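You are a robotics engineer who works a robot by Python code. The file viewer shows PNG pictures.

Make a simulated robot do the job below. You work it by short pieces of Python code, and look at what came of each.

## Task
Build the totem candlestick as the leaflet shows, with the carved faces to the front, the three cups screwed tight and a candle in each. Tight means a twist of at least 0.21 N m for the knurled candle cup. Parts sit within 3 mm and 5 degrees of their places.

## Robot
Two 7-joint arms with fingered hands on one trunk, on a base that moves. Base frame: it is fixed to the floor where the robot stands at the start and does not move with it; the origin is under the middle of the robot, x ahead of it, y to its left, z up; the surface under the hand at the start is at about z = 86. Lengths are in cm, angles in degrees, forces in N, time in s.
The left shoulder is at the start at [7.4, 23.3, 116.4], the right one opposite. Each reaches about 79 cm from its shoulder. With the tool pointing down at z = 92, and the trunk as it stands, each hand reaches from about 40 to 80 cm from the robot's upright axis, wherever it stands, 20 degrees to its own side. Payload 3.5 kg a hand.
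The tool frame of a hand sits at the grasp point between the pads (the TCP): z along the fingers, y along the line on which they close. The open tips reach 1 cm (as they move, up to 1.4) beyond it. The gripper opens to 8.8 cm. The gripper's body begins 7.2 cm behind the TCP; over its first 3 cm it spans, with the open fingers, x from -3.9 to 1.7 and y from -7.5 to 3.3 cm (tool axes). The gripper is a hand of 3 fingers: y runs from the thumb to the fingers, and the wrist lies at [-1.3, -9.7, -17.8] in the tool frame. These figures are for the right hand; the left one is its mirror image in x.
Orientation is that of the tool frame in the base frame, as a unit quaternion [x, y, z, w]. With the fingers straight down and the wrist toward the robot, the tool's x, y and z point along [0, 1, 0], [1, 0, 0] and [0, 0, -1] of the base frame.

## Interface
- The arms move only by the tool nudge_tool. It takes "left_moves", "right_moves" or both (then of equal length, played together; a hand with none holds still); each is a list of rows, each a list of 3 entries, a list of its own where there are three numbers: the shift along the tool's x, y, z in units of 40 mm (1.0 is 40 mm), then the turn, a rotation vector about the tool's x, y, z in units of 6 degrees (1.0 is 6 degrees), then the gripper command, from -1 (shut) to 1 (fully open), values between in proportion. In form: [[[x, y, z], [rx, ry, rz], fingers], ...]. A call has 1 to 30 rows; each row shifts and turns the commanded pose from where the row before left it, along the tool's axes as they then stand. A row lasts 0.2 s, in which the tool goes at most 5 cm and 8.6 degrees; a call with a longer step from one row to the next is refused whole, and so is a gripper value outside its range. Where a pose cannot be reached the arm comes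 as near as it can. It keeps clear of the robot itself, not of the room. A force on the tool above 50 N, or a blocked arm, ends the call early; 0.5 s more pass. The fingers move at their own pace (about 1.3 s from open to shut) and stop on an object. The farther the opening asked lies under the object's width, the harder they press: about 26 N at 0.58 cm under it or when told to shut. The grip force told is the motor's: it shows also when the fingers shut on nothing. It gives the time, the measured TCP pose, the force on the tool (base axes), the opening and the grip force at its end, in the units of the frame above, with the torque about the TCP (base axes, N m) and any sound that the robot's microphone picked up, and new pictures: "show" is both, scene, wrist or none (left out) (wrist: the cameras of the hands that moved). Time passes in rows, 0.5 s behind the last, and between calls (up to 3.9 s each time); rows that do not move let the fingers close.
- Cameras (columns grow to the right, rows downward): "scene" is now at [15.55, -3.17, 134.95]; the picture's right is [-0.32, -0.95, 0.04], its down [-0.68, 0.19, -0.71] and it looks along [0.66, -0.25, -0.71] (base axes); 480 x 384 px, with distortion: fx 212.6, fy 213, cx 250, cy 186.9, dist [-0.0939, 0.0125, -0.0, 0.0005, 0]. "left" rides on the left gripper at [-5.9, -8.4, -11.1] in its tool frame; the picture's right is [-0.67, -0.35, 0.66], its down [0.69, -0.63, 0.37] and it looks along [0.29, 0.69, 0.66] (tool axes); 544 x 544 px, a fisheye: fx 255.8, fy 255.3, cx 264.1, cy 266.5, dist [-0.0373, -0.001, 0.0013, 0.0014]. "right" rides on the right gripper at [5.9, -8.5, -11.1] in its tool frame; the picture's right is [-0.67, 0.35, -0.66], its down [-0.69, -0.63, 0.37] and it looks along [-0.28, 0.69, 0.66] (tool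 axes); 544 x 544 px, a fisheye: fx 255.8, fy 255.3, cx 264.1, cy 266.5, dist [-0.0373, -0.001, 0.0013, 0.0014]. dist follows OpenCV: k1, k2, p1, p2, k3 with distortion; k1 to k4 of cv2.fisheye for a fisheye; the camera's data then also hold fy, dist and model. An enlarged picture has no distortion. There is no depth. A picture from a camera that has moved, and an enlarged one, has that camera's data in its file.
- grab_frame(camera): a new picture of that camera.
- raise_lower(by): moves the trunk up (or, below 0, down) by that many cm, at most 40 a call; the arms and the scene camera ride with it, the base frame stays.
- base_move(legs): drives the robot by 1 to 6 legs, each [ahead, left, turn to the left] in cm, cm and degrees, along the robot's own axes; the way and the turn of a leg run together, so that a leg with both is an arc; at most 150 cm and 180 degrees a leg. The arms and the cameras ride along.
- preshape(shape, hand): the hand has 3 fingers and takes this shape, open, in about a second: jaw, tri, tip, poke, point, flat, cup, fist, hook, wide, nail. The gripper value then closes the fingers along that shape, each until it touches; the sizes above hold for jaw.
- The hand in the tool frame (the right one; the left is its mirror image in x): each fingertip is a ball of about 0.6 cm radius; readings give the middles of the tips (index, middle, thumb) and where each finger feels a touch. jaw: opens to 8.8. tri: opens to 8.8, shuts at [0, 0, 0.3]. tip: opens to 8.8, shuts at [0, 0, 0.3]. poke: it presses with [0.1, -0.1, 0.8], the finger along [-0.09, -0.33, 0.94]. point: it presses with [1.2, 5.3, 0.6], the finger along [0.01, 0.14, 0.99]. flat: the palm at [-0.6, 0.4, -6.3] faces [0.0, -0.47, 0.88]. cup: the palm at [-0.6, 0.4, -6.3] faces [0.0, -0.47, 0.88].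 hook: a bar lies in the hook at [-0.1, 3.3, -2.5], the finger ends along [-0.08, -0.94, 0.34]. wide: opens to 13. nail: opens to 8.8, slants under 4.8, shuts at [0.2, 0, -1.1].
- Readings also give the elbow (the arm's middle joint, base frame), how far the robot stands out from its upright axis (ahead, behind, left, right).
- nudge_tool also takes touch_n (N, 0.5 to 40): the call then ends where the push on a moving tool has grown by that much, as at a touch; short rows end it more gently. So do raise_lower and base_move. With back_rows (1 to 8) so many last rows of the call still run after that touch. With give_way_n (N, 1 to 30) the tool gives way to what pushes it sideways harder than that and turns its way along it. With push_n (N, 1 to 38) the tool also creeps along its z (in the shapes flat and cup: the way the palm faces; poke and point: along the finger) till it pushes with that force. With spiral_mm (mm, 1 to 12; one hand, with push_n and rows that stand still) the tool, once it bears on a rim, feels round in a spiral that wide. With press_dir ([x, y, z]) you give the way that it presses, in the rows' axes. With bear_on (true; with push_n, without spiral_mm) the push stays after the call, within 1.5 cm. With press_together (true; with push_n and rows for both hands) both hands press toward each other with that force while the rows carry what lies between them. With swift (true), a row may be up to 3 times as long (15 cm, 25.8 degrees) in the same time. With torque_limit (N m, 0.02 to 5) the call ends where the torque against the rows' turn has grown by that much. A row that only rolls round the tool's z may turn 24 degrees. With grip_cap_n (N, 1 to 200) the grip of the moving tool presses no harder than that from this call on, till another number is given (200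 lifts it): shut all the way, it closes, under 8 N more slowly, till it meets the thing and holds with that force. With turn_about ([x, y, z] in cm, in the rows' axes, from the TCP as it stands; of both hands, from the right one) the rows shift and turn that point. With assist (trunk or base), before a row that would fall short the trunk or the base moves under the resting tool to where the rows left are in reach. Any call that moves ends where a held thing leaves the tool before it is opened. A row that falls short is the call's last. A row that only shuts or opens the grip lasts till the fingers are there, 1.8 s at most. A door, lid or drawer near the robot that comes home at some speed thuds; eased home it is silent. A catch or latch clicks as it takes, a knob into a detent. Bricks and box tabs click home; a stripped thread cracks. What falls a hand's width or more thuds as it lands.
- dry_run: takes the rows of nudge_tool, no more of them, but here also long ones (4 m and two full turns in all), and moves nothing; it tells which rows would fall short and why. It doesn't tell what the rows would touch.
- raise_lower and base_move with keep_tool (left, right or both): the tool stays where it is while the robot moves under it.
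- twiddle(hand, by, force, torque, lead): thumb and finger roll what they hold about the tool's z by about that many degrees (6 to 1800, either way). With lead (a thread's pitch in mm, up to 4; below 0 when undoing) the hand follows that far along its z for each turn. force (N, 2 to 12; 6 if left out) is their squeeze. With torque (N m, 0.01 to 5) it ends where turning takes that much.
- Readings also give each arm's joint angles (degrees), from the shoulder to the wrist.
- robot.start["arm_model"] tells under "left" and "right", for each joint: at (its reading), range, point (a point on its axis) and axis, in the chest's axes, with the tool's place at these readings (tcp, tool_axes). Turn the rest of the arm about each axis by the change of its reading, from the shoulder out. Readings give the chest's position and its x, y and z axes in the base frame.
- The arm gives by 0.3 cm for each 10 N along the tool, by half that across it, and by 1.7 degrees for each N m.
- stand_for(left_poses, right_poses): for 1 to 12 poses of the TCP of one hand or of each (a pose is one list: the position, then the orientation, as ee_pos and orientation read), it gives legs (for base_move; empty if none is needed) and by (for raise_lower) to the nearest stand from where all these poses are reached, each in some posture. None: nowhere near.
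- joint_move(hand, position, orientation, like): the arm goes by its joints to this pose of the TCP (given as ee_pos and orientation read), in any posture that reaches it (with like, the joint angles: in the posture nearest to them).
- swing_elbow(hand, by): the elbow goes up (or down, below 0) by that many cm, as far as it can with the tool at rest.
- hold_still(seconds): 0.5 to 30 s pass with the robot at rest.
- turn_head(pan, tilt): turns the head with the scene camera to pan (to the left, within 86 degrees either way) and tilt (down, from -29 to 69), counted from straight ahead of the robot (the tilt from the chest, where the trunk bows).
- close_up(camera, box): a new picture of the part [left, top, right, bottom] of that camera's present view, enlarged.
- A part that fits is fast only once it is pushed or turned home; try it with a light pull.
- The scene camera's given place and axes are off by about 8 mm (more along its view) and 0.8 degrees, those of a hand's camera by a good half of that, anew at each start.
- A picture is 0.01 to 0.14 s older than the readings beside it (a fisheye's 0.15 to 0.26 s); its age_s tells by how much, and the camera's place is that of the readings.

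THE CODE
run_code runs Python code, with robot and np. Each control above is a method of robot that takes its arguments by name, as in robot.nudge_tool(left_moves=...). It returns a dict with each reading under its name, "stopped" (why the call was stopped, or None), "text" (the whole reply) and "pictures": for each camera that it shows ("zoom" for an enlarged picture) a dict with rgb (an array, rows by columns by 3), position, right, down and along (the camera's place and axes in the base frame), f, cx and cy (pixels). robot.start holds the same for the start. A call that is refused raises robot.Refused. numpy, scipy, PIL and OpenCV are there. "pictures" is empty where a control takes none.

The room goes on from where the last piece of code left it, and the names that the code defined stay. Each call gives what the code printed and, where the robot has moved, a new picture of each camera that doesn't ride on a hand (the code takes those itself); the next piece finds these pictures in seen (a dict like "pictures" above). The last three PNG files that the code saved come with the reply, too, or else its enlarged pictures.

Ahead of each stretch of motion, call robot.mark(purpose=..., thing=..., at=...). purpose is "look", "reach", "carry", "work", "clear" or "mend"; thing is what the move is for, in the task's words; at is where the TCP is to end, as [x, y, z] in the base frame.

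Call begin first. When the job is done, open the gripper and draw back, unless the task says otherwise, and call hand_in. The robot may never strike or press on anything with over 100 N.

Request:
begin()

```text
The code runs in /workdir/runs/start0.
clock: 0.0
left_ee_pos: [53.54, 7.75, 116.98]
left_orientation: [0.707, 0.707, -0.001, -0.001]
left_wrist_force: [-0.3, -0.4, 0.0]
left_wrist_torque: [-0.02, 0.02, 0.01]
left_gripper_width: 8.78
left_gripper_force: 0.1
left_shape: jaw
left_fingertips: [[-0.52, 4.89, 0.24], [0.84, 5.04, 0.31], [0.09, -5.0, 0.07]]
left_joint angles: [103.0, 48.7, -54.1, 97.7, 112.7, -122.5, 109.2]
left_elbow: [34.64, 34.33, 124.23]
right_ee_pos: [40.63, -38.6, 117.17]
right_orientation: [0.707, 0.707, 0.0, 0.0]
right_wrist_force: [0.4, 1.0, 0.3]
right_wrist_torque: [0.0, 0.02, 0.01]
right_gripper_width: 8.76
right_gripper_force: 0.1
right_shape: jaw
right_fingertips: [[0.52, 4.94, 0.2], [-0.86, 5.02, 0.35], [-0.03, -4.97, 0.13]]
right_joint angles: [39.1, 137.6, -21.1, 117.3, 139.1, -58.2, 35.5]
right_elbow: [2.16, -45.63, 135.47]
trunk travel left (down, up): [-22.5, 23.0]
robot x, y, heading: [0.19, -0.05, 0.4]
stands out: [59.9, 23.0, 40.9, 52.9]
chest position: [1.53, -0.12, 114.74]
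chest axes: [[0.9898, 0.0001, -0.1423], [0.0, 1.0, 0.0009], [0.1423, -0.0009, 0.9898]]
head pan, tilt: [-18.7, 37.2]
at 0 s; pictures: scene
```

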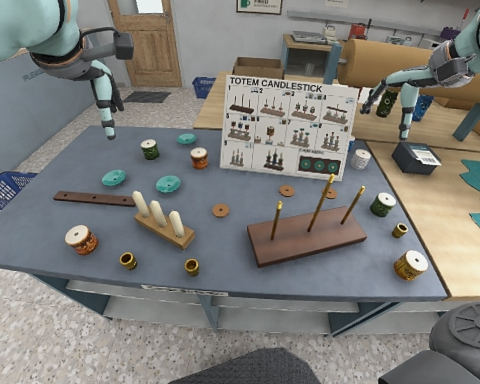

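```python
from PIL import Image
import cv2, json
print(robot.start.keys())
print(robot.start['arm_model'])
def save(p,name):
    Image.fromarray(p['rgb']).save(name)
r=robot.close_up(camera='scene',box=[215,70,365,190])
z=r['pictures']['zoom']; print({k:v for k,v in z.items() if k!='rgb'}, z['rgb'].shape)
save(z,'leaf.png')
print({k:v for k,v in robot.start['pictures']['scene'].items() if k!='rgb'})
```

```text
dict_keys(['stopped', 'text', 'clock', 'left_ee_pos', 'left_orientation', 'left_wrist_force', 'left_wrist_torque', 'left_gripper_width', 'left_gripper_force', 'left_shape', 'left_fingertips', 'left_joint angles', 'left_elbow', 'right_ee_pos', 'right_orientation', 'right_wrist_force', 'right_wrist_torque', 'right_gripper_width', 'right_gripper_force', 'right_shape', 'right_fingertips', 'right_joint angles', 'right_elbow', 'trunk travel left (down, up)', 'robot x, y, heading', 'stands out', 'chest position', 'chest axes', 'head pan, tilt', 'pictures', 'arm_model'])
{'left': {'at': [103.03, 48.69, -54.13, 97.69, 112.7, -122.5, 109.21], 'range': [[-66.0, 170.0], [-23.0, 147.0], [-147.0, 147.0], [2.0, 144.0], [-164.0, 164.0], [-164.0, 164.0], [-172.0, 172.0]], 'point': [[3.69, 17.41, 0.07], [5.62, 23.43, 2.4], [13.12, 27.42, 5.47], [31.42, 34.28, 13.89], [35.41, 26.9, 18.55], [38.63, 9.25, 26.02], [42.54, 9.25, 22.15]], 'axis': [[0.0007, -0.9556, -0.2946], [-0.228, -0.287, 0.9304], [-0.8299, -0.4425, -0.3399], [0.4832, -0.2652, -0.8344], [-0.1655, 0.9082, -0.3845], [-0.931, 0.2842, -0.229], [-0.7103, 0.0004, 0.7039]], 'slides': [False, False, False, False, False, False, False], 'tcp': [50.77, 7.97, 9.82], 'tool_axes': [[-0.0005, 1.0, -0.0011], [0.9896, 0.0006, 0.1436], [0.1436, -0.001, -0.9896]]}, 'right': {'at': [39.08, 137.6, -21.11, 117.33, 139.06, -58.17, 35.53],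 'range': [[-66.0, 170.0], [-23.0, 147.0], [-147.0, 147.0], [2.0, 144.0], [-164.0, 164.0], [-164.0, 164.0], [-172.0, 172.0]], 'point': [[3.68, -17.2, 0.1], [4.94, -23.8, 0.54], [2.04, -30.19, 6.23], [-2.07, -45.3, 20.63], [7.14, -44.82, 23.27], [25.87, -39.74, 24.34], [29.78, -39.75, 20.47]], 'axis': [[-0.0009, -0.9551, 0.2964], [-0.7747, -0.1867, -0.6041], [-0.3209, -0.7071, 0.6301], [-0.2293, 0.7035, 0.6727], [0.9637, 0.2612, 0.0553], [0.7096, -0.7045, 0.0062], [0.7104, -0.0006, -0.7038]], 'slides': [False, False, False, False, False, False, False], 'tcp': [38.02, -38.49, 8.14], 'tool_axes': [[-0.0002, 1.0, -0.001], [0.9896, 0.0003, 0.1438], [0.1438, -0.001, -0.9896]]}}
{'position': array([ 15.55,  -3.17, 134.95]), 'right': array([-0.3171, -0.9473,  0.0447]), 'down': array([-0.6798,  0.1942, -0.7072]), 'along': array([ 0.6613, -0.2547, -0.7056]), 'f': 643.6, 'cx': 110.4, 'cy': 374.4, 'age_s': 0.038} (384, 480, 3)
{'position': array([ 15.55,  -3.17, 134.95]), 'right': array([-0.3171, -0.9473,  0.0447]), 'down': array([-0.6798,  0.1942, -0.7072]), 'along': array([ 0.6613, -0.2547, -0.7056]), 'f': 212.6, 'cx': 250.0, 'cy': 186.9, 'fy': 213.0, 'dist': array([-0.0939,  0.0125, -0.    ,  0.0005,  0.    ]), 'model': 'radial', 'age_s': 0.038}
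at 0 s; pictures: leaf.png
```

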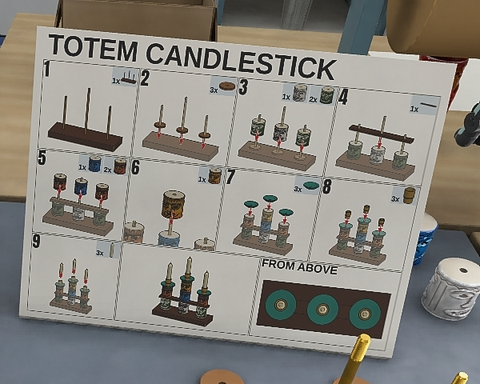

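```python
def zoom(box,name=None,cam='scene',scale=2):
    r=robot.close_up(camera=cam,box=box)
    z=r['pictures']['zoom']
    if name:
        im=Image.fromarray(z['rgb'])
        if scale!=1: im=im.resize((int(im.width*scale),int(im.height*scale)),Image.LANCZOS)
        im.save(name)
    return z
zoom([225,85,295,141],'a.png')
zoom([285,88,355,144],'b.png')
zoom([220,112,290,168],'c.png')
```

```text
at 0 s; pictures: a.png, b.png, c.png
```

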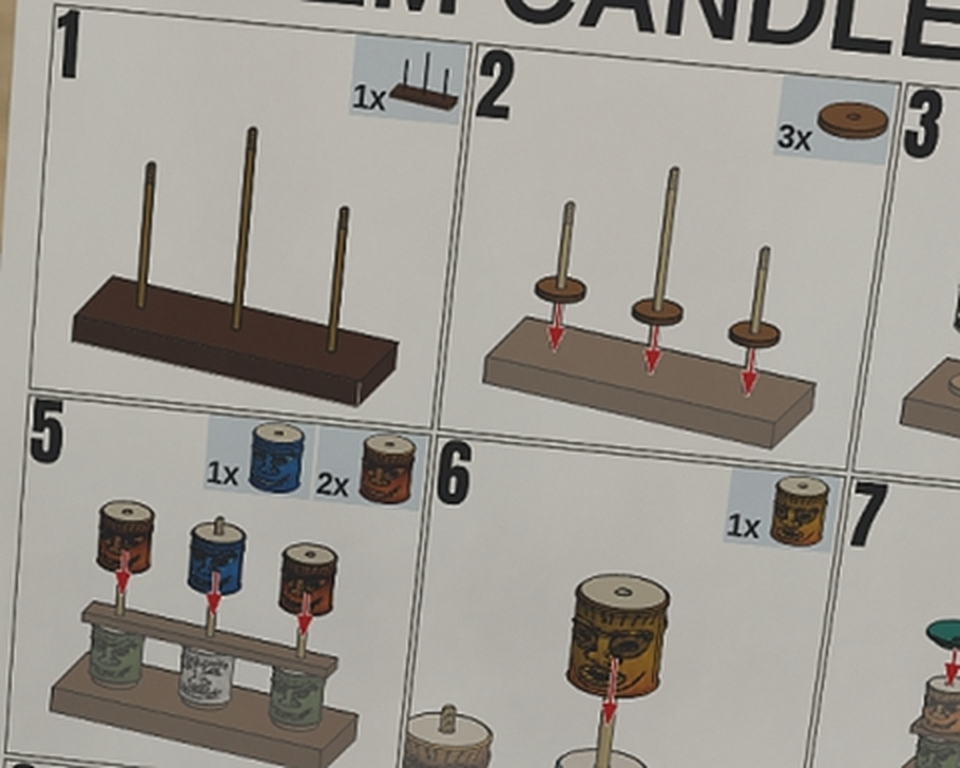

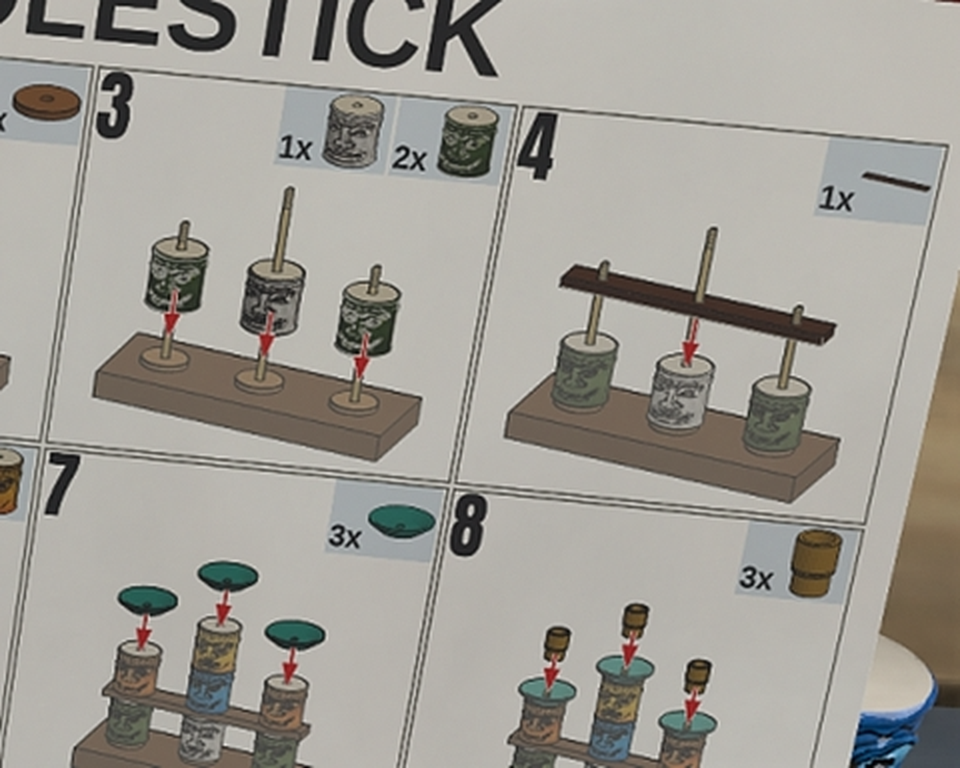

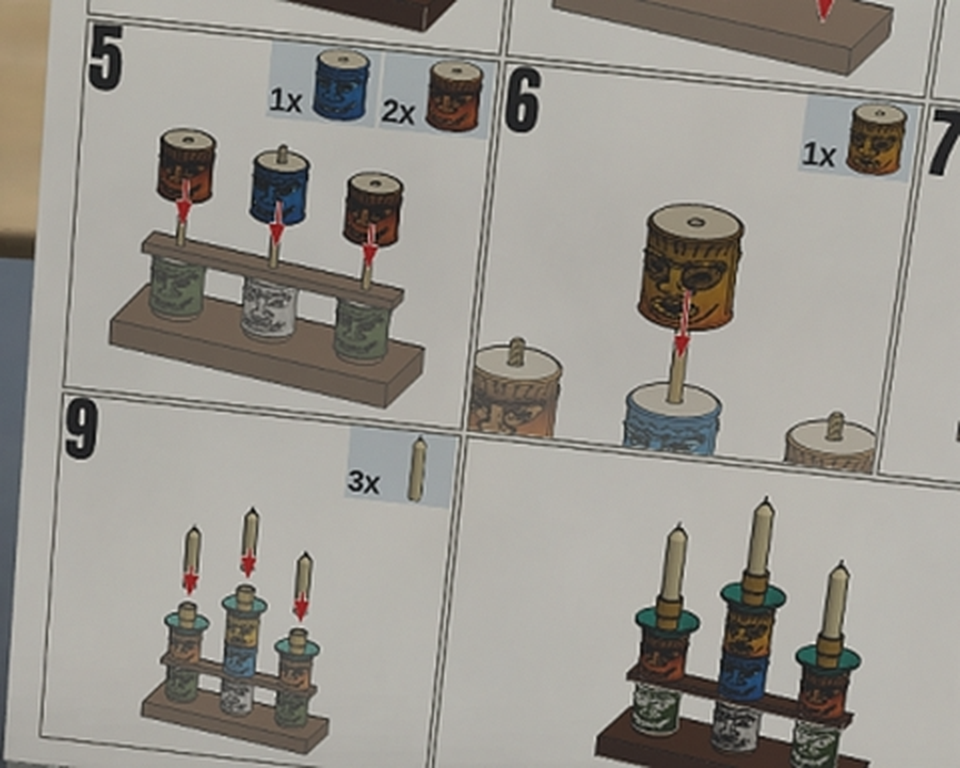

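```python
zoom([280,120,350,176],'a.png')
zoom([250,138,300,178],'b.png')
zoom([222,112,282,160],'c.png')
```

```text
at 0 s; pictures: a.png, b.png, c.png
```

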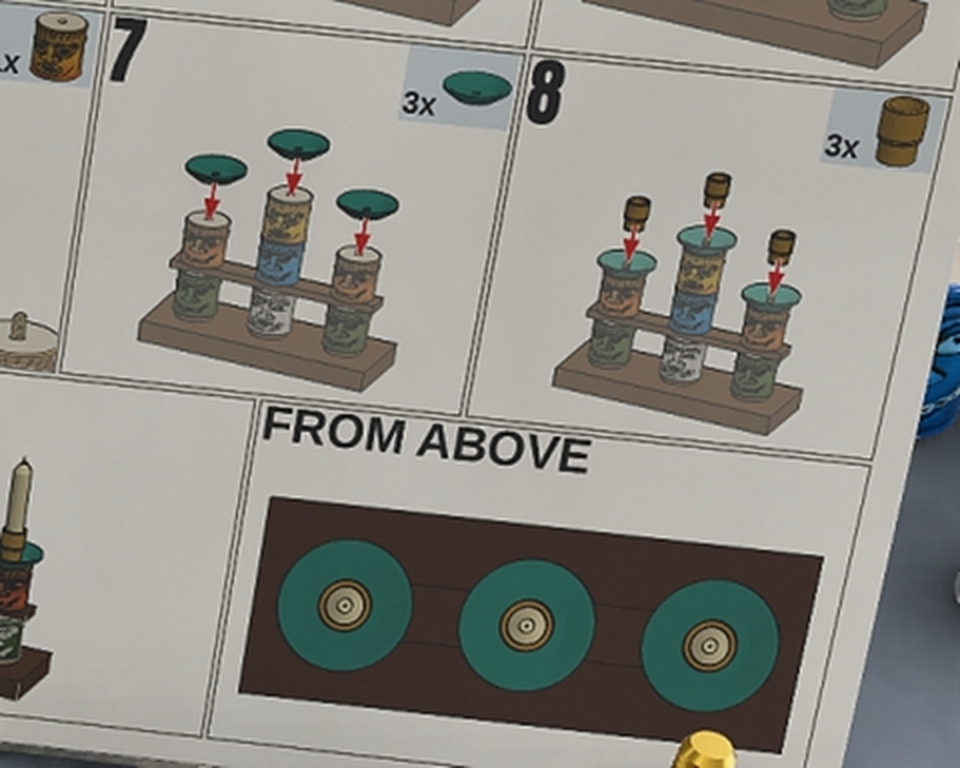

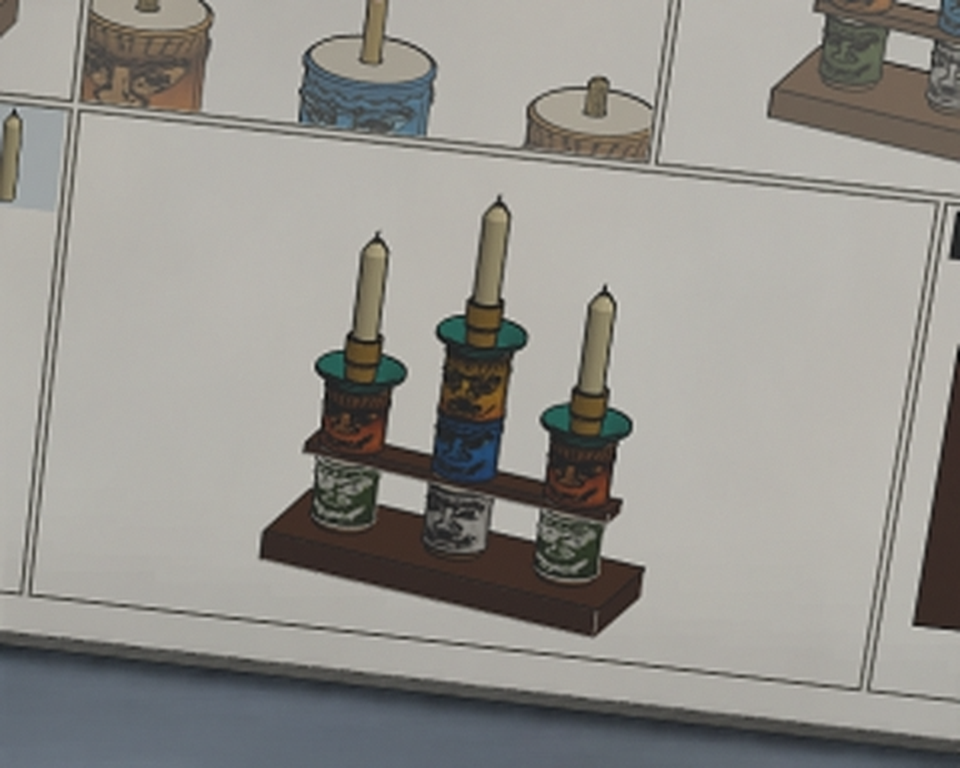

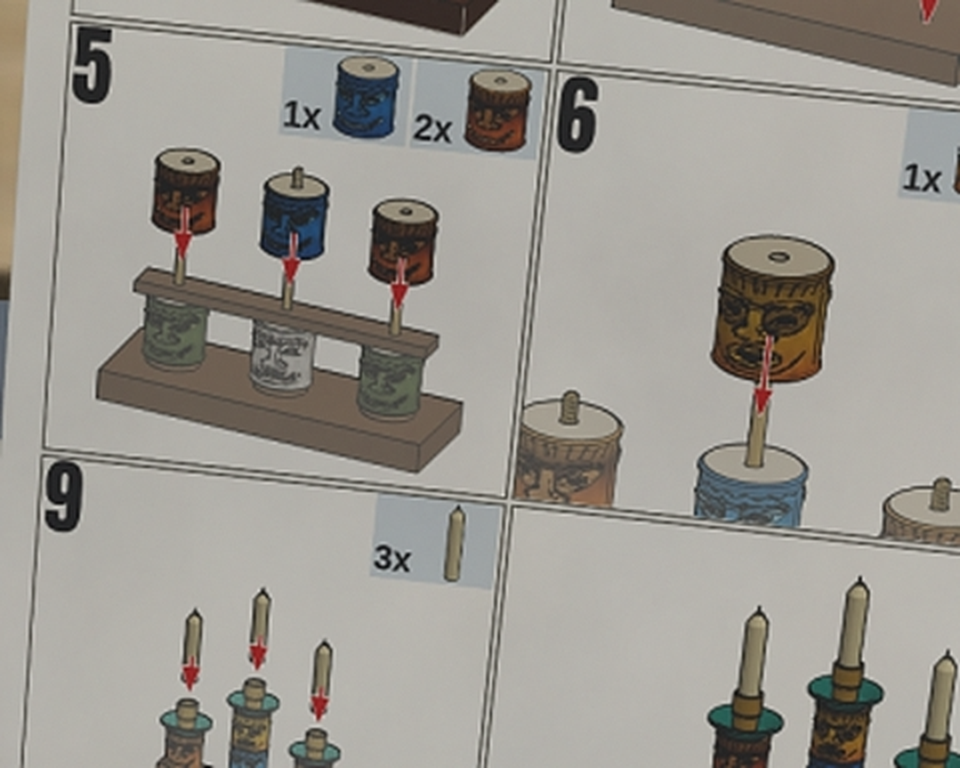

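```python
zoom([40,125,220,290],'a.png')
zoom([230,160,440,300],'b.png')
zoom([330,120,440,210],'c.png')
```

```text
at 0 s; pictures: a.png, b.png, c.png
```

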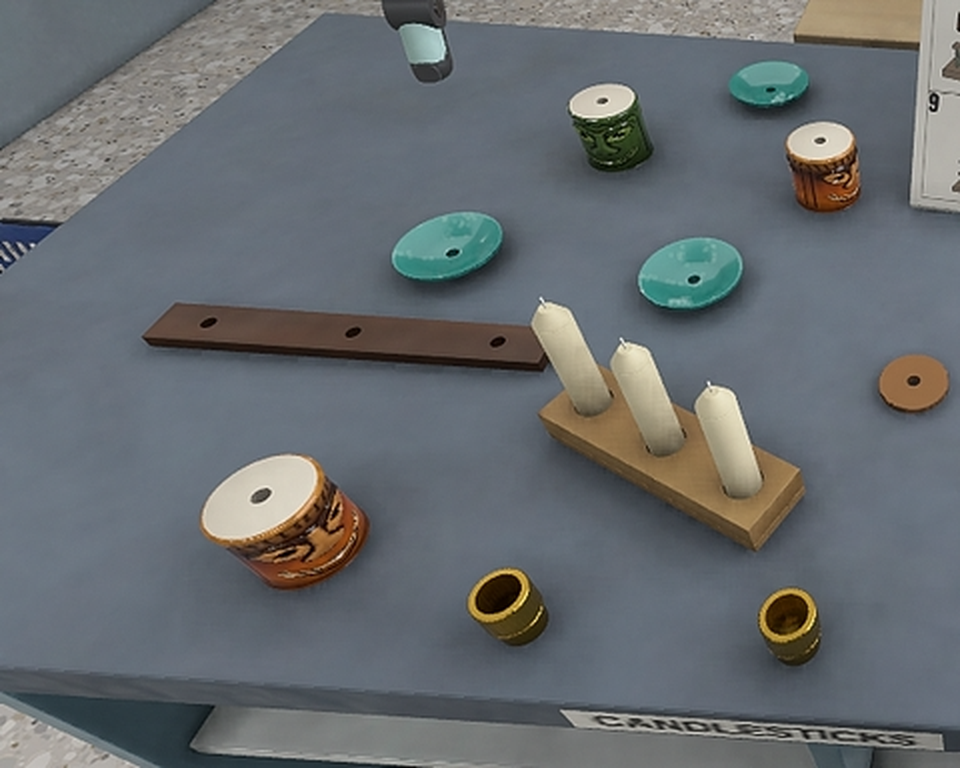

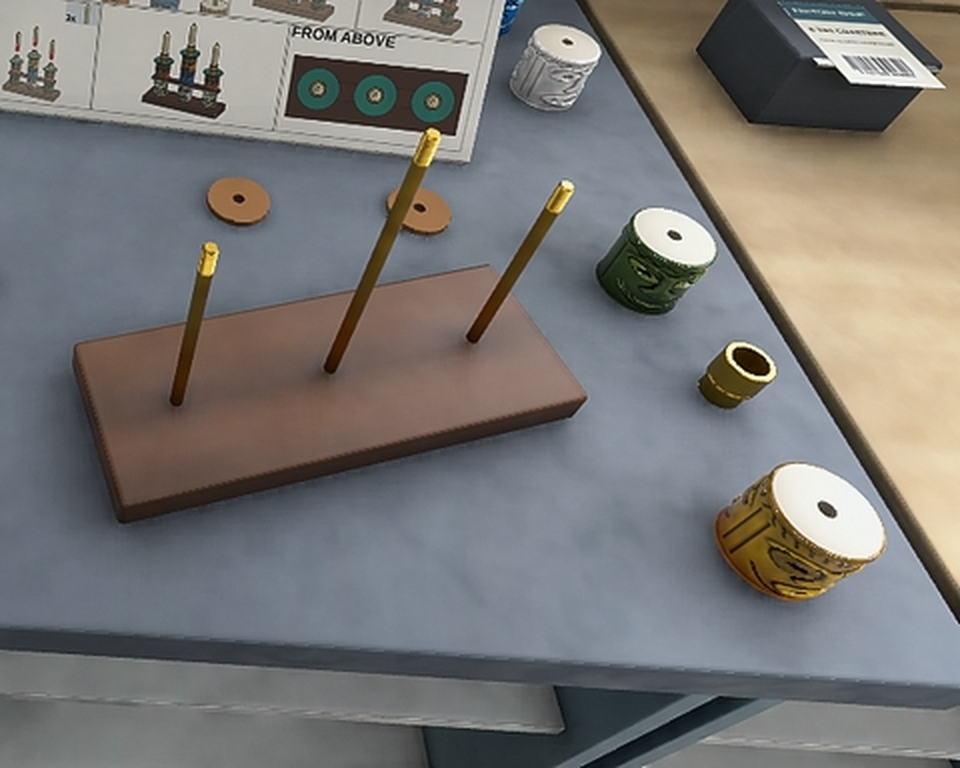

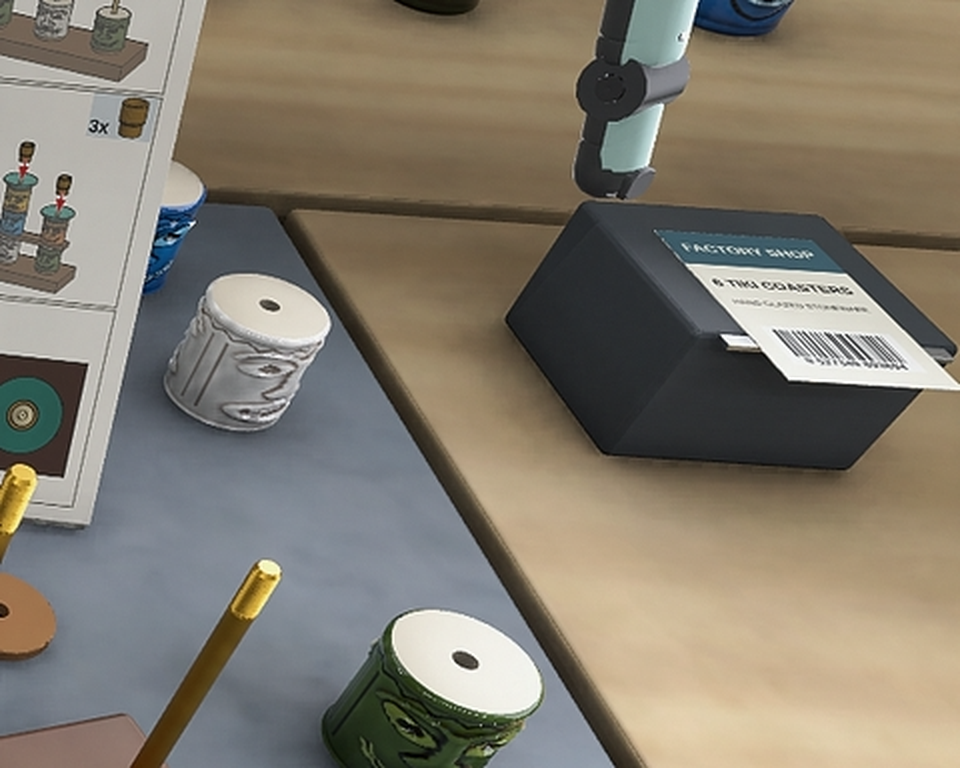

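```python
from scipy.spatial.transform import Rotation as Rot
np.set_printoptions(precision=2,suppress=True,linewidth=160)
def ray(p,u,v):
    f=p['f']; fy=p.get('fy',f)
    K=np.array([[f,0,p['cx']],[0,fy,p['cy']],[0,0,1.]])
    pt=np.array([[[u,v]]],float)
    if 'dist' in p and p.get('model')=='radial':
        x,y=cv2.undistortPointsIter(pt,K,np.array(p['dist']),None,None,(3,100,1e-9))[0,0]
        d=np.array([x,y,1.])
    elif 'dist' in p:
        k=p['dist']; xd=(u-p['cx'])/f; yd=(v-p['cy'])/fy; td=np.hypot(xd,yd); t=td
        for _ in range(30): t=td/(1+k[0]*t**2+k[1]*t**4+k[2]*t**6+k[3]*t**8)
        d=np.array([np.sin(t)*xd/max(td,1e-9),np.sin(t)*yd/max(td,1e-9),np.cos(t)])
    else:
        d=np.array([(u-p['cx'])/f,(v-p['cy'])/fy,1.])
    d=d[0]*p['right']+d[1]*p['down']+d[2]*p['along']
    return np.array(p['position'],float),d/np.linalg.norm(d)
def onz(p,u,v,z):
    o,d=ray(p,u,v); return o+d*(z-o[2])/d[2]
def proj(p,X):
    X=np.atleast_2d(X)-p['position']
    x,y,z=X@p['right'],X@p['down'],X@p['along']
    f=p['f']; fy=p.get('fy',f)
    if 'dist' in p and p.get('model')=='radial':
        k=p['dist']; a,b=x/z,y/z; r2=a*a+b*b; s=1+k[0]*r2+k[1]*r2**2+k[4]*r2**3
        a2=a*s+2*k[2]*a*b+k[3]*(r2+2*a*a); b2=b*s+k[2]*(r2+2*b*b)+2*k[3]*a*b
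    elif 'dist' in p:
        k=p['dist']; r=np.hypot(x,y); t=np.arctan2(r,z); td=t*(1+k[0]*t**2+k[1]*t**4+k[2]*t**6+k[3]*t**8)
        a2,b2=td*x/r,td*y/r
    else: a2,b2=x/z,y/z
    return np.stack([f*a2+p['cx'],fy*b2+p['cy']],-1)
S0=robot.start['pictures']['scene']
for n,(u,v,z) in dict(w1=(221,210,86.5),w2=(287,190,86.5),w3=(326,193,86.5),green1=(149,143,91),red1=(199,152,91),red2=(78,235,91),green2=(386,199,91),yellow=(416,261,91),white=(363,154,91),
   cup1=(127,258,89.5),cup2=(191,264,89.5),cup3=(402,227,89.5),pan1=(114,178,87),pan2=(168,184,87),pan3=(186,138,87),rodL=(272,238,88.5),rodM=(309,231,88.5),rodR=(343,223,88.5),barL=(66,196,87),barR=(127,200,87),
   leafL=(221,170,86),leafR=(342,180,86),tFL=(0,265,86),tFR=(447,296,86),tBR=(368,140,86),tBL=(90,126,86)).items():
    print(n,onz(S0,u,v,z))
for c in ['left','right']:
    p=robot.grab_frame(camera=c)['pictures'][c]; save(p,c+'.png'); print({k:v for k,v in p.items() if k!='rgb'})
```

```text
w1 [54.3  -9.56 86.5 ]
w2 [ 56.33 -31.71  86.5 ]
w3 [ 51.51 -43.55  86.5 ]
green1 [88.57  9.49 91.  ]
red1 [77.88 -7.39 91.  ]
red2 [52.6  26.39 91.  ]
green2 [ 40.67 -56.66  91.  ]
yellow [ 22.21 -49.2   91.  ]
white [ 61.61 -65.29  91.  ]
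cup1 [44.13 14.75 89.5 ]
cup2 [38.75  0.79 89.5 ]
cup3 [ 31.63 -55.21  89.5 ]
pan1 [76.95 21.9  87.  ]
pan2 [68.98  4.46 87.  ]
pan3 [94.78 -4.09 87.  ]
rodL [ 40.28 -19.5   88.5 ]
rodM [ 39.3  -29.67  88.5 ]
rodR [ 38.67 -40.19  88.5 ]
barL [72.5  36.15 87.  ]
barR [65.38 16.85 87.  ]
leafL [ 72.21 -13.67  86.  ]
leafR [ 55.74 -53.27  86.  ]
tFL [52.44 48.46 86.  ]
tFR [ 12.95 -54.88  86.  ]
tBR [ 75.38 -82.68  86.  ]
tBL [120.2   38.51  86.  ]
{'position': array([ 45.09,   1.75, 128.17]), 'right': array([-0.35, -0.67, -0.66]), 'down': array([-0.63,  0.68, -0.36]), 'along': array([ 0.69,  0.29, -0.66]), 'f': 255.8, 'cx': 264.1, 'cy': 266.5, 'fy': 255.3, 'dist': array([-0.04, -0.  ,  0.  ,  0.  ]), 'model': 'fisheye', 'age_s': 0.235}
{'position': array([ 32.21, -32.96, 128.26]), 'right': array([ 0.35, -0.67,  0.65]), 'down': array([-0.63, -0.68, -0.37]), 'along': array([ 0.69, -0.28, -0.66]), 'f': 255.8, 'cx': 264.1, 'cy': 266.5, 'fy': 255.3, 'dist': array([-0.04, -0.  ,  0.  ,  0.  ]), 'model': 'fisheye', 'age_s': 0.197}
at 0 s; pictures: left.png, right.png
```

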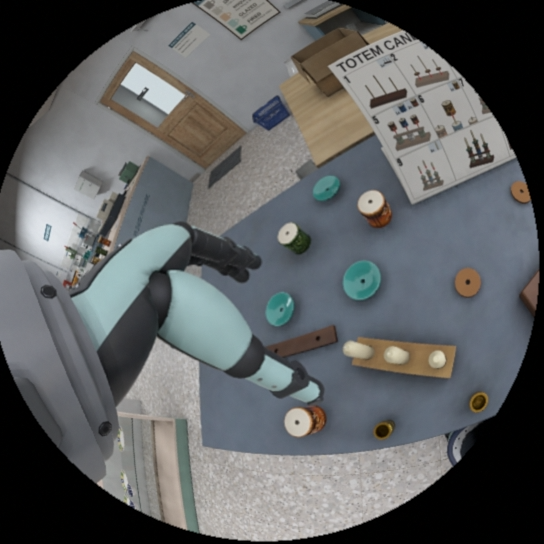

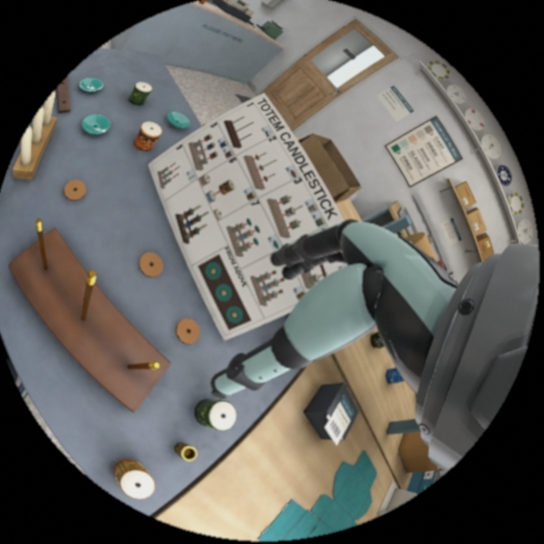

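```python
import time
R0=robot.grab_frame(camera='right')['pictures']['right']; L0=robot.grab_frame(camera='left')['pictures']['left']
zs=zoom([240,165,375,273],'a.png')
zr=zoom([0,210,230,440],'b.png',cam='right')
print({k:v for k,v in zr.items() if k!='rgb'},zr['rgb'].shape)
print(repr(R0['right'].tolist()),R0['dist'].tolist(), zr['right'].tolist())
```

```text
{'position': array([ 32.21, -32.96, 128.26]), 'right': array([ 0.35, -0.67,  0.65]), 'down': array([-0.63, -0.68, -0.37]), 'along': array([ 0.69, -0.28, -0.66]), 'f': 212.7, 'cx': 455.9, 'cy': 87.8, 'age_s': 0.197} (544, 544, 3)
[0.349, -0.6706, 0.6545] [-0.0373, -0.001, 0.0013, 0.0014] [0.349, -0.6706, 0.6545]
at 0 s; pictures: a.png, b.png
```

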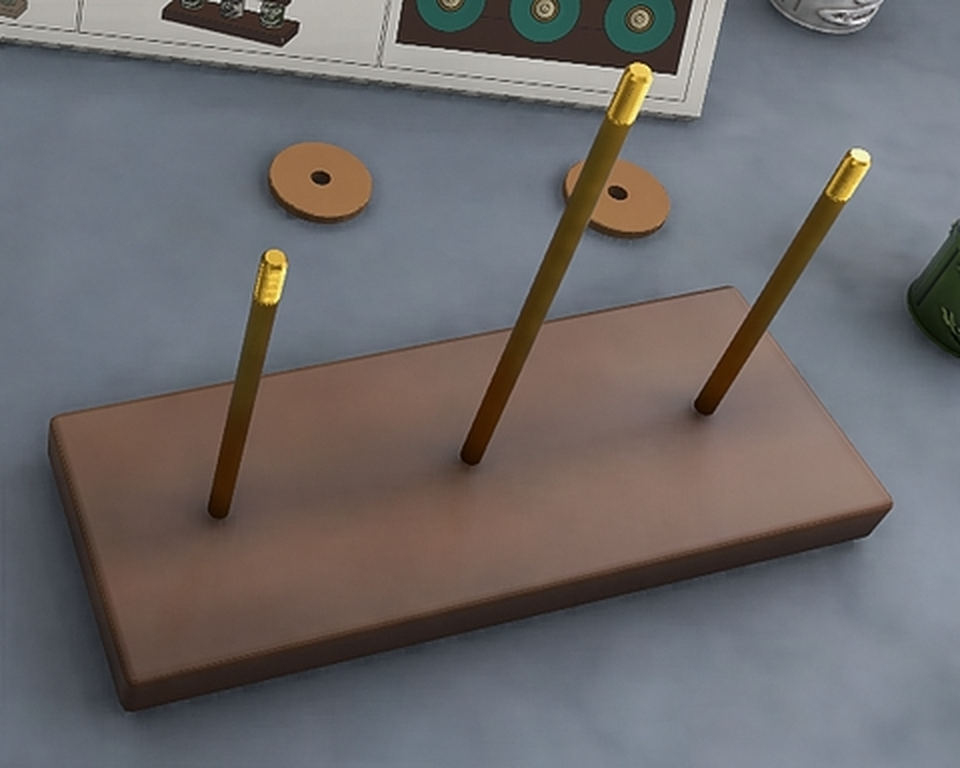

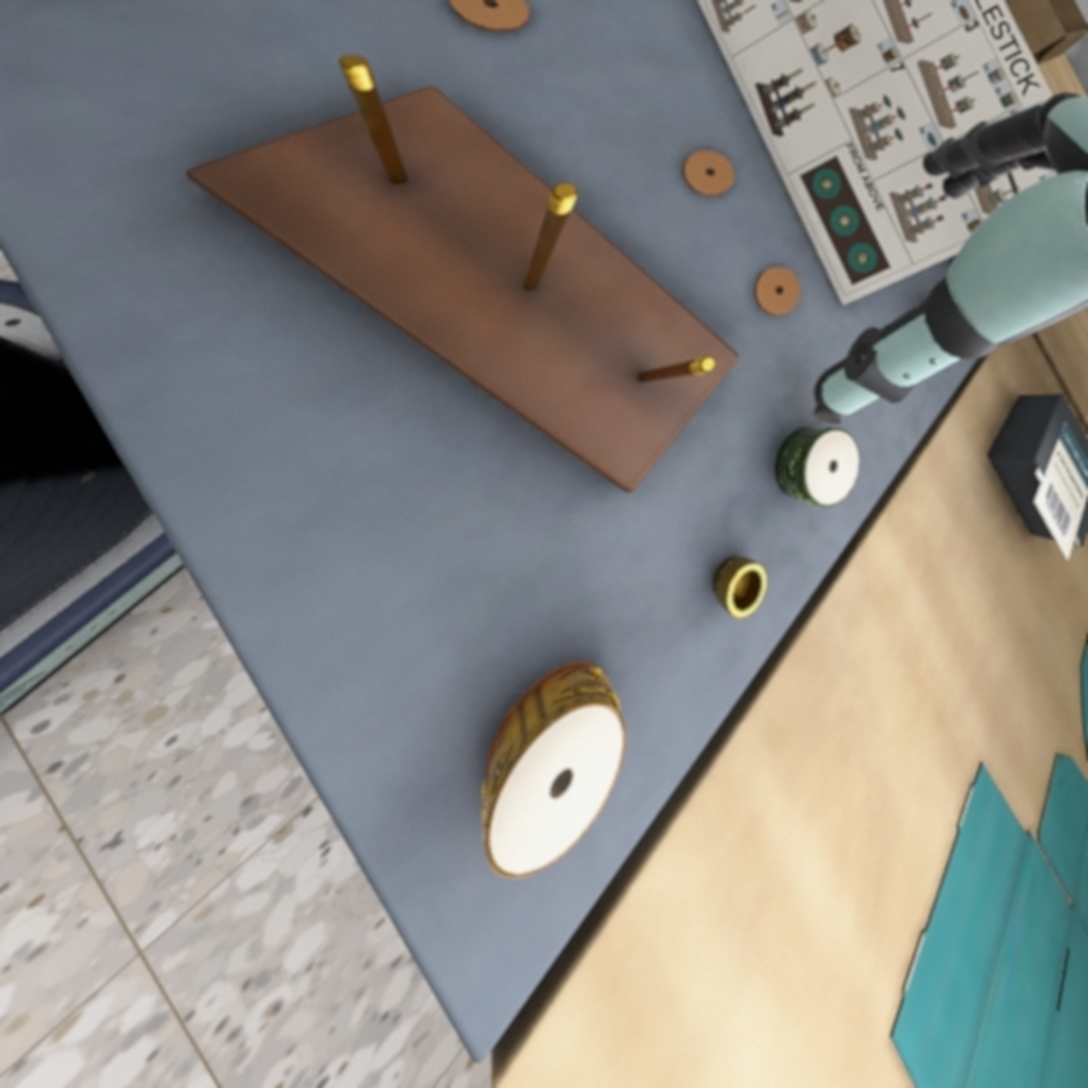

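```python
from PIL import ImageDraw
def cur(cam): return robot.grab_frame(camera=cam)['pictures'][cam]
def view(cam,X,half,P=None,minhalf=None):
    P=P or cur(cam)
    X=np.array(X,float)
    pts=proj(P,X+half*np.array([[1,0,0],[-1,0,0],[0,1,0],[0,-1,0],[0,0,1],[0,0,-1],[0,0,0]]))
    c=pts[-1]; h=np.abs(pts-c).max()
    H,W=P['rgb'].shape[:2]
    h=max(h,minhalf or (H/12))
    hx=h*W/H
    box=[int(max(0,c[0]-hx)),int(max(0,c[1]-h)),int(min(W,c[0]+hx+1)),int(min(H,c[1]+h+1))]
    z=robot.close_up(camera=cam,box=box)['pictures']['zoom']; z['cam']=cam
    return z
def sample(p,pts):
    sh=pts.shape[:-1]; uv=proj(p,pts.reshape(-1,3)).reshape(*sh,2).astype(np.float32)
    return cv2.remap(p['rgb'],uv[...,0],uv[...,1],cv2.INTER_CUBIC)
def top(p,C,half,n=300):
    # image: up = +x, left = +y
    s=(np.arange(n)-(n-1)/2)*2*half/n
    pts=np.stack(np.broadcast_arrays(C[0]-s[:,None],C[1]-s[None,:],np.full((n,n),C[2])),-1)
    return sample(p,pts)
def top_xy(C,half,n,col,row):
    return np.array([C[0]-(row-(n-1)/2)*2*half/n,C[1]-(col-(n-1)/2)*2*half/n,C[2]])
def facing(p,C,half,n=300):
    C=np.array(C,float); d=C-p['position']; d/=np.linalg.norm(d)
    r=np.cross(d,[0,0,1.]); r/=np.linalg.norm(r); dn=np.cross(d,r)
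    s=(np.arange(n)-(n-1)/2)*2*half/n
    pts=C+s[None,:,None]*r+s[:,None,None]*dn
    return sample(p,pts),(lambda col,row: C+(col-(n-1)/2)*2*half/n*r+(row-(n-1)/2)*2*half/n*dn)
def sheet(ims,labels,name,cols=4):
    h,w=ims[0].shape[:2]; rows=(len(ims)+cols-1)//cols
    S=Image.new('RGB',(w*min(cols,len(ims)),h*rows))
    for i,(im,l) in enumerate(zip(ims,labels)):
        S.paste(Image.fromarray(im),((i%cols)*w,(i//cols)*h)); ImageDraw.Draw(S).text(((i%cols)*w+3,(i//cols)*h+3),str(l),fill=(255,255,0))
    S.save(name)
G=dict(w1=[54.3,-9.56,86.5],w2=[56.33,-31.71,86.5],w3=[51.51,-43.55,86.5],green1=[88.57,9.49,91],red1=[77.88,-7.39,91],red2=[52.6,26.39,91],green2=[40.67,-56.66,91],yellow=[22.21,-49.2,91],white=[61.61,-65.29,91],
 cup1=[44.13,14.75,89.5],cup2=[38.75,.79,89.5],cup3=[31.63,-55.21,89.5],pan1=[76.95,21.9,87],pan2=[68.98,4.46,87],pan3=[94.78,-4.09,87])
G={k:np.array(v,float) for k,v in G.items()}
S0=cur('scene')
Z0={}
for cam,P in (('scene',S0),('left',L0),('right',R0)):
    ims=[];lab=[]
    for k,X in G.items():
        uv=proj(P,X)[0]
        if cam!='scene' and np.hypot(*(uv-[264,266]))>268: continue
        z=view(cam,X,5,P); Z0[cam,k]=z
        ims.append(top(z,X,5,250)); lab.append(cam+' '+k)
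    sheet(ims,lab,cam+'.png',5)
```

```text
at 0 s; pictures: scene.png, left.png, right.png
```

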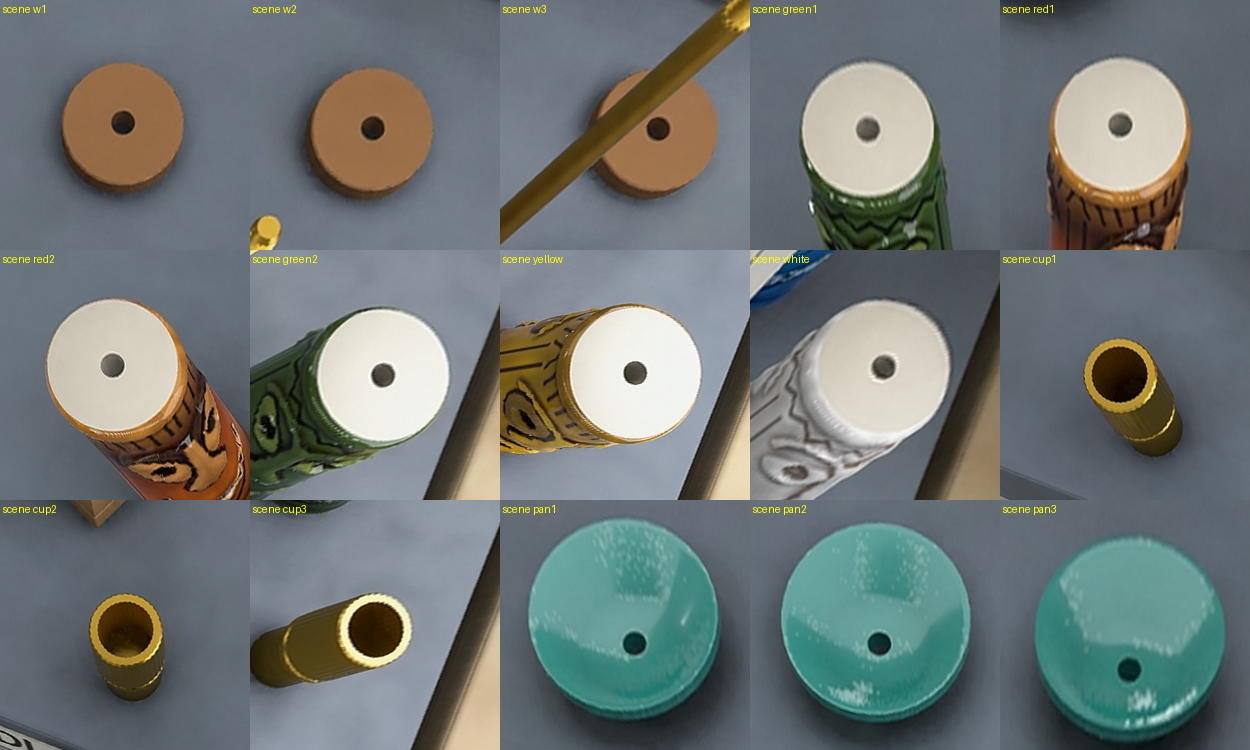

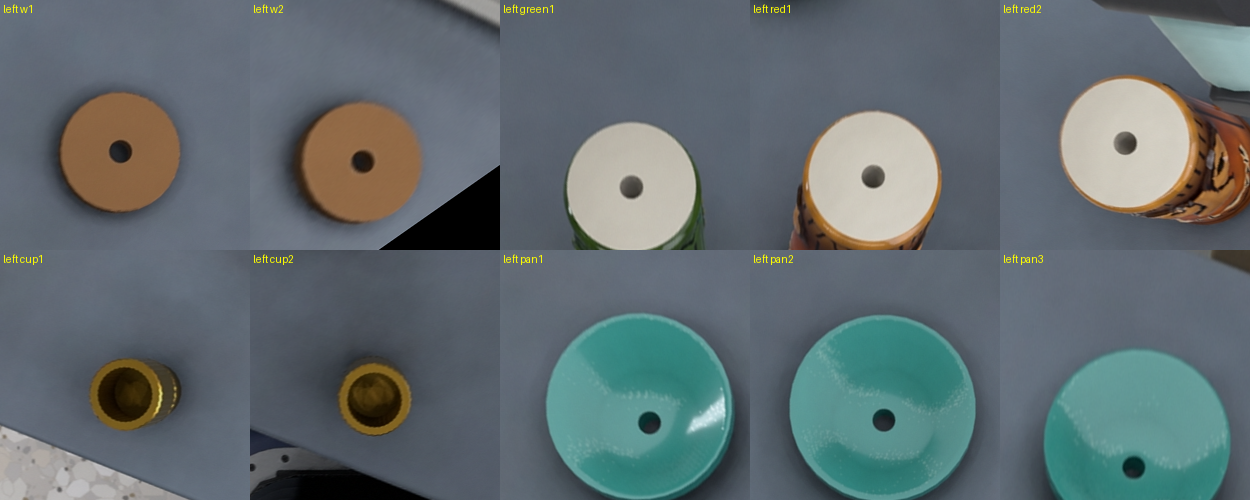

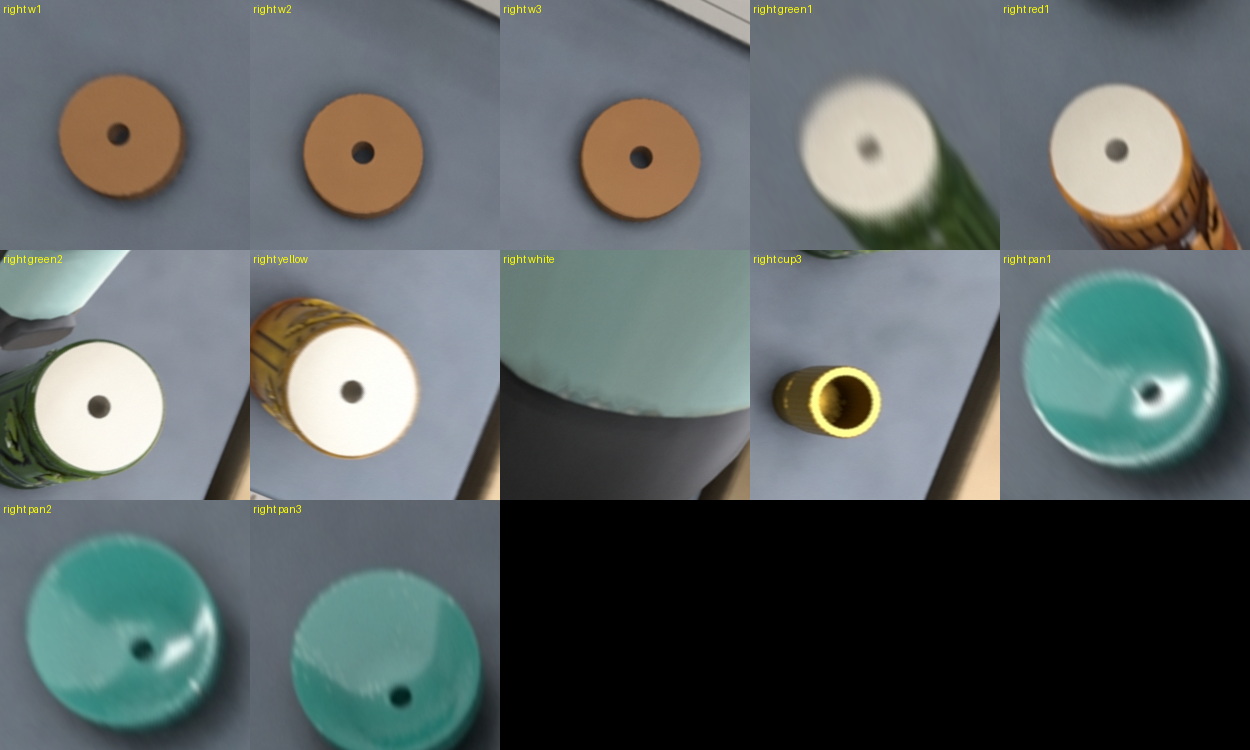

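```python
from scipy import ndimage as ndi
from scipy.optimize import least_squares
def circfit(P):
    A=np.c_[2*P,np.ones(len(P))]; s=np.linalg.lstsq(A,(P**2).sum(1),rcond=None)[0]; c=s[:2]; r=np.sqrt(s[2]+c@c)
    f=least_squares(lambda x:np.hypot(*(P-x[:2]).T)-x[2],[*c,r],loss='soft_l1',f_scale=0.01)
    return f.x[:2],f.x[2],np.median(np.abs(f.fun))
def edgecirc(p,C,r0,dr,sign=1,feat=None,ang=None,it=3):
    # sign=+1: feature grows outward
    C=np.array(C,float)
    ang=np.radians(np.arange(0,360,4) if ang is None else np.array(ang))
    for _ in range(it):
        rr=np.linspace(r0-dr,r0+dr,81)
        pts=np.stack([C[0]+np.cos(ang)[:,None]*rr,C[1]+np.sin(ang)[:,None]*rr,np.full((len(ang),len(rr)),C[2])],-1)
        im=sample(p,pts).astype(float); g=im.mean(-1) if feat is None else feat(im)
        d=ndi.gaussian_filter1d(g,2.5,axis=1,order=1)*sign
        i=np.clip(d[:,3:-3].argmax(1)+3,1,79); a,b,c_=[d[np.arange(len(i)),i+k] for k in(-1,0,1)]
        off=np.clip(0.5*(a-c_)/(a-2*b+c_-1e-9),-1,1)
        r=np.interp(i+off,np.arange(81),rr)
        c,r0,e=circfit(np.c_[C[0]+r*np.cos(ang),C[1]+r*np.sin(ang)]); C[:2]=c
    return C,r0,e
def hole(p,X,half=3.2):
    n=256; im=top(p,X,half,n).astype(float).mean(-1); s=n/(2*half)
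    yy,xx=np.mgrid[-32:33,-32:33]/s; rr=np.hypot(xx,yy)
    k=(rr<0.38)/np.sum(rr<0.38)-((rr>0.52)&(rr<0.78))/np.sum((rr>0.52)&(rr<0.78))
    f=cv2.filter2D(im,-1,k); m=10; f[:m]=f[-m:]=0; f[:,:m]=f[:,-m:]=0
    row,col=np.unravel_index(f.argmin(),f.shape)
    return edgecirc(p,top_xy(X,half,n,col,row),0.45,0.2)
OBS=[]  # (cam, pose dict, name, unit ray in camera frame, weight)
def pose_of(p): return dict(o=np.array(p['position'],float),R=Rot.from_matrix(np.c_[p['right'],p['down'],p['along']]).as_matrix())
def addobs(p,cam,name,X,sig=0.0007):
    ps=pose_of(p); d=ps['R'].T@(np.array(X)-ps['o']); OBS.append(dict(cam=cam,ps=ps,name=name,d=d/np.linalg.norm(d),sig=sig))
for (cam,k),z in Z0.items():
    if k.startswith('cup'): continue
    if (cam,k) in (('right','white'),('right','green1'),('right','pan1'),('right','pan2')): continue
    X=G[k].copy()
    if k.startswith('pan'): X[0]-=1.5
    if cam=='left': X[0]-=1
    C,r,e=hole(z,X); print(cam,k,C,round(r,3),round(e,3)); addobs(z,cam,k,C)
tips=dict(tipL=onz(S0,279.5,202,102),tipM=onz(S0,333.5,177,107),tipR=onz(S0,364,187,102))
print(tips)
for k,(u,v) in dict(tipL=(274,257),tipM=(639,70),tipR=(858,157),footL=(218,512),footM=(470,458),footR=(704,408),c1=(50,420),c2=(733,287),c3=(893,503),c4=(125,688)).items():
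    ur,vr=dict(tipL=(352,63),tipM=(565,191),tipR=(708,365),footL=(398,176),footM=(531,284),footR=(643,376),c1=(433,86),c2=(739,354),c3=(630,491),c4=(186,173))[k]
    o1,d1=ray(zs,(u+.5)/2-.5,(v+.5)/2-.5); o2,d2=ray(zr,(ur+.5)/2-.5,(vr+.5)/2-.5)
    t=np.linalg.lstsq(np.c_[d1,-d2],o2-o1,rcond=None)[0]; a,b=o1+t[0]*d1,o2+t[1]*d2
    G[k]=(a+b)/2; print(k,G[k],np.linalg.norm(a-b).round(2))
    if not k.startswith('tip'):
        addobs(zs,'scene',k,a,0.002); addobs(zr,'right',k,b,0.003)
ims=[];lab=[];FN={}
for cam,P in (('scene',S0),('right',R0)):
    for k in ('tipL','tipM','tipR'):
        z=view(cam,G[k],1.5,P); Z0[cam,k]=z; im,fn=facing(z,G[k],1.5,400); ims.append(im); lab.append(cam+k); FN[cam,k]=fn
sheet(ims,lab,'a.png',3)
```

```text
scene w1 [54.39 -9.48 86.5 ] 0.472 0.004
scene w2 [ 56.2  -31.62  86.5 ] 0.47 0.006
scene w3 [ 51.35 -44.88  86.5 ] 0.469 0.004
scene green1 [88.38  9.77 91.  ] 0.478 0.008
scene red1 [77.88 -7.2  91.  ] 0.472 0.007
scene red2 [52.98 26.89 91.  ] 0.478 0.004
scene green2 [ 40.66 -56.99  91.  ] 0.475 0.006
scene yellow [ 22.29 -49.61  91.  ] 0.471 0.004
scene white [ 61.92 -65.64  91.  ] 0.475 0.007
scene pan1 [76.2  21.52 87.  ] 0.463 0.005
scene pan2 [68.22  4.28 87.  ] 0.466 0.005
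scene pan3 [92.97 -4.27 87.  ] 0.474 0.013
left w1 [53.24 -9.39 86.5 ] 0.458 0.002
left w2 [ 54.86 -31.22  86.5 ] 0.449 0.008
left green1 [86.08  9.23 91.  ] 0.464 0.006
left red1 [75.81 -7.32 91.  ] 0.463 0.003
left red2 [51.87 26.38 91.  ] 0.464 0.003
left pan1 [75.03 20.91 87.  ] 0.45 0.005
left pan2 [67.17  4.1  87.  ] 0.453 0.003
left pan3 [91.08 -4.45 87.  ] 0.447 0.007
right w1 [53.92 -9.3  86.5 ] 0.445 0.011
right w2 [ 55.22 -31.23  86.5 ] 0.455 0.003
right w3 [ 50.21 -44.2   86.5 ] 0.454 0.004
right red1 [76.87 -7.06 91.  ] 0.451 0.011
right green2 [ 39.39 -55.62  91.  ] 0.454 0.005
right yellow [ 21.53 -48.29  91.  ] 0.447 0.011
right pan3 [91.91 -5.11 87.  ] 0.43 0.023
{'tipL': array([ 40.56, -19.55, 102.  ]), 'tipM': array([ 39.77, -30.56, 107.  ]), 'tipR': array([ 39.07, -40.72, 102.  ])}
tipL [ 39.45 -19.11 103.15] 0.35
tipM [ 38.61 -29.03 108.82] 0.37
tipR [ 37.7  -38.64 103.65] 0.38
footL [ 39.44 -18.93  89.5 ] 0.04
footM [ 38.63 -28.83  89.67] 0.13
footR [ 37.71 -38.47  90.12] 0.24
c1 [ 45.23 -14.55  88.87] 0.18
c2 [ 42.5  -43.41  90.12] 0.28
c3 [ 32.14 -42.59  90.16] 0.13
c4 [ 34.54 -13.69  88.75] 0.11
at 0 s; pictures: a.png
```

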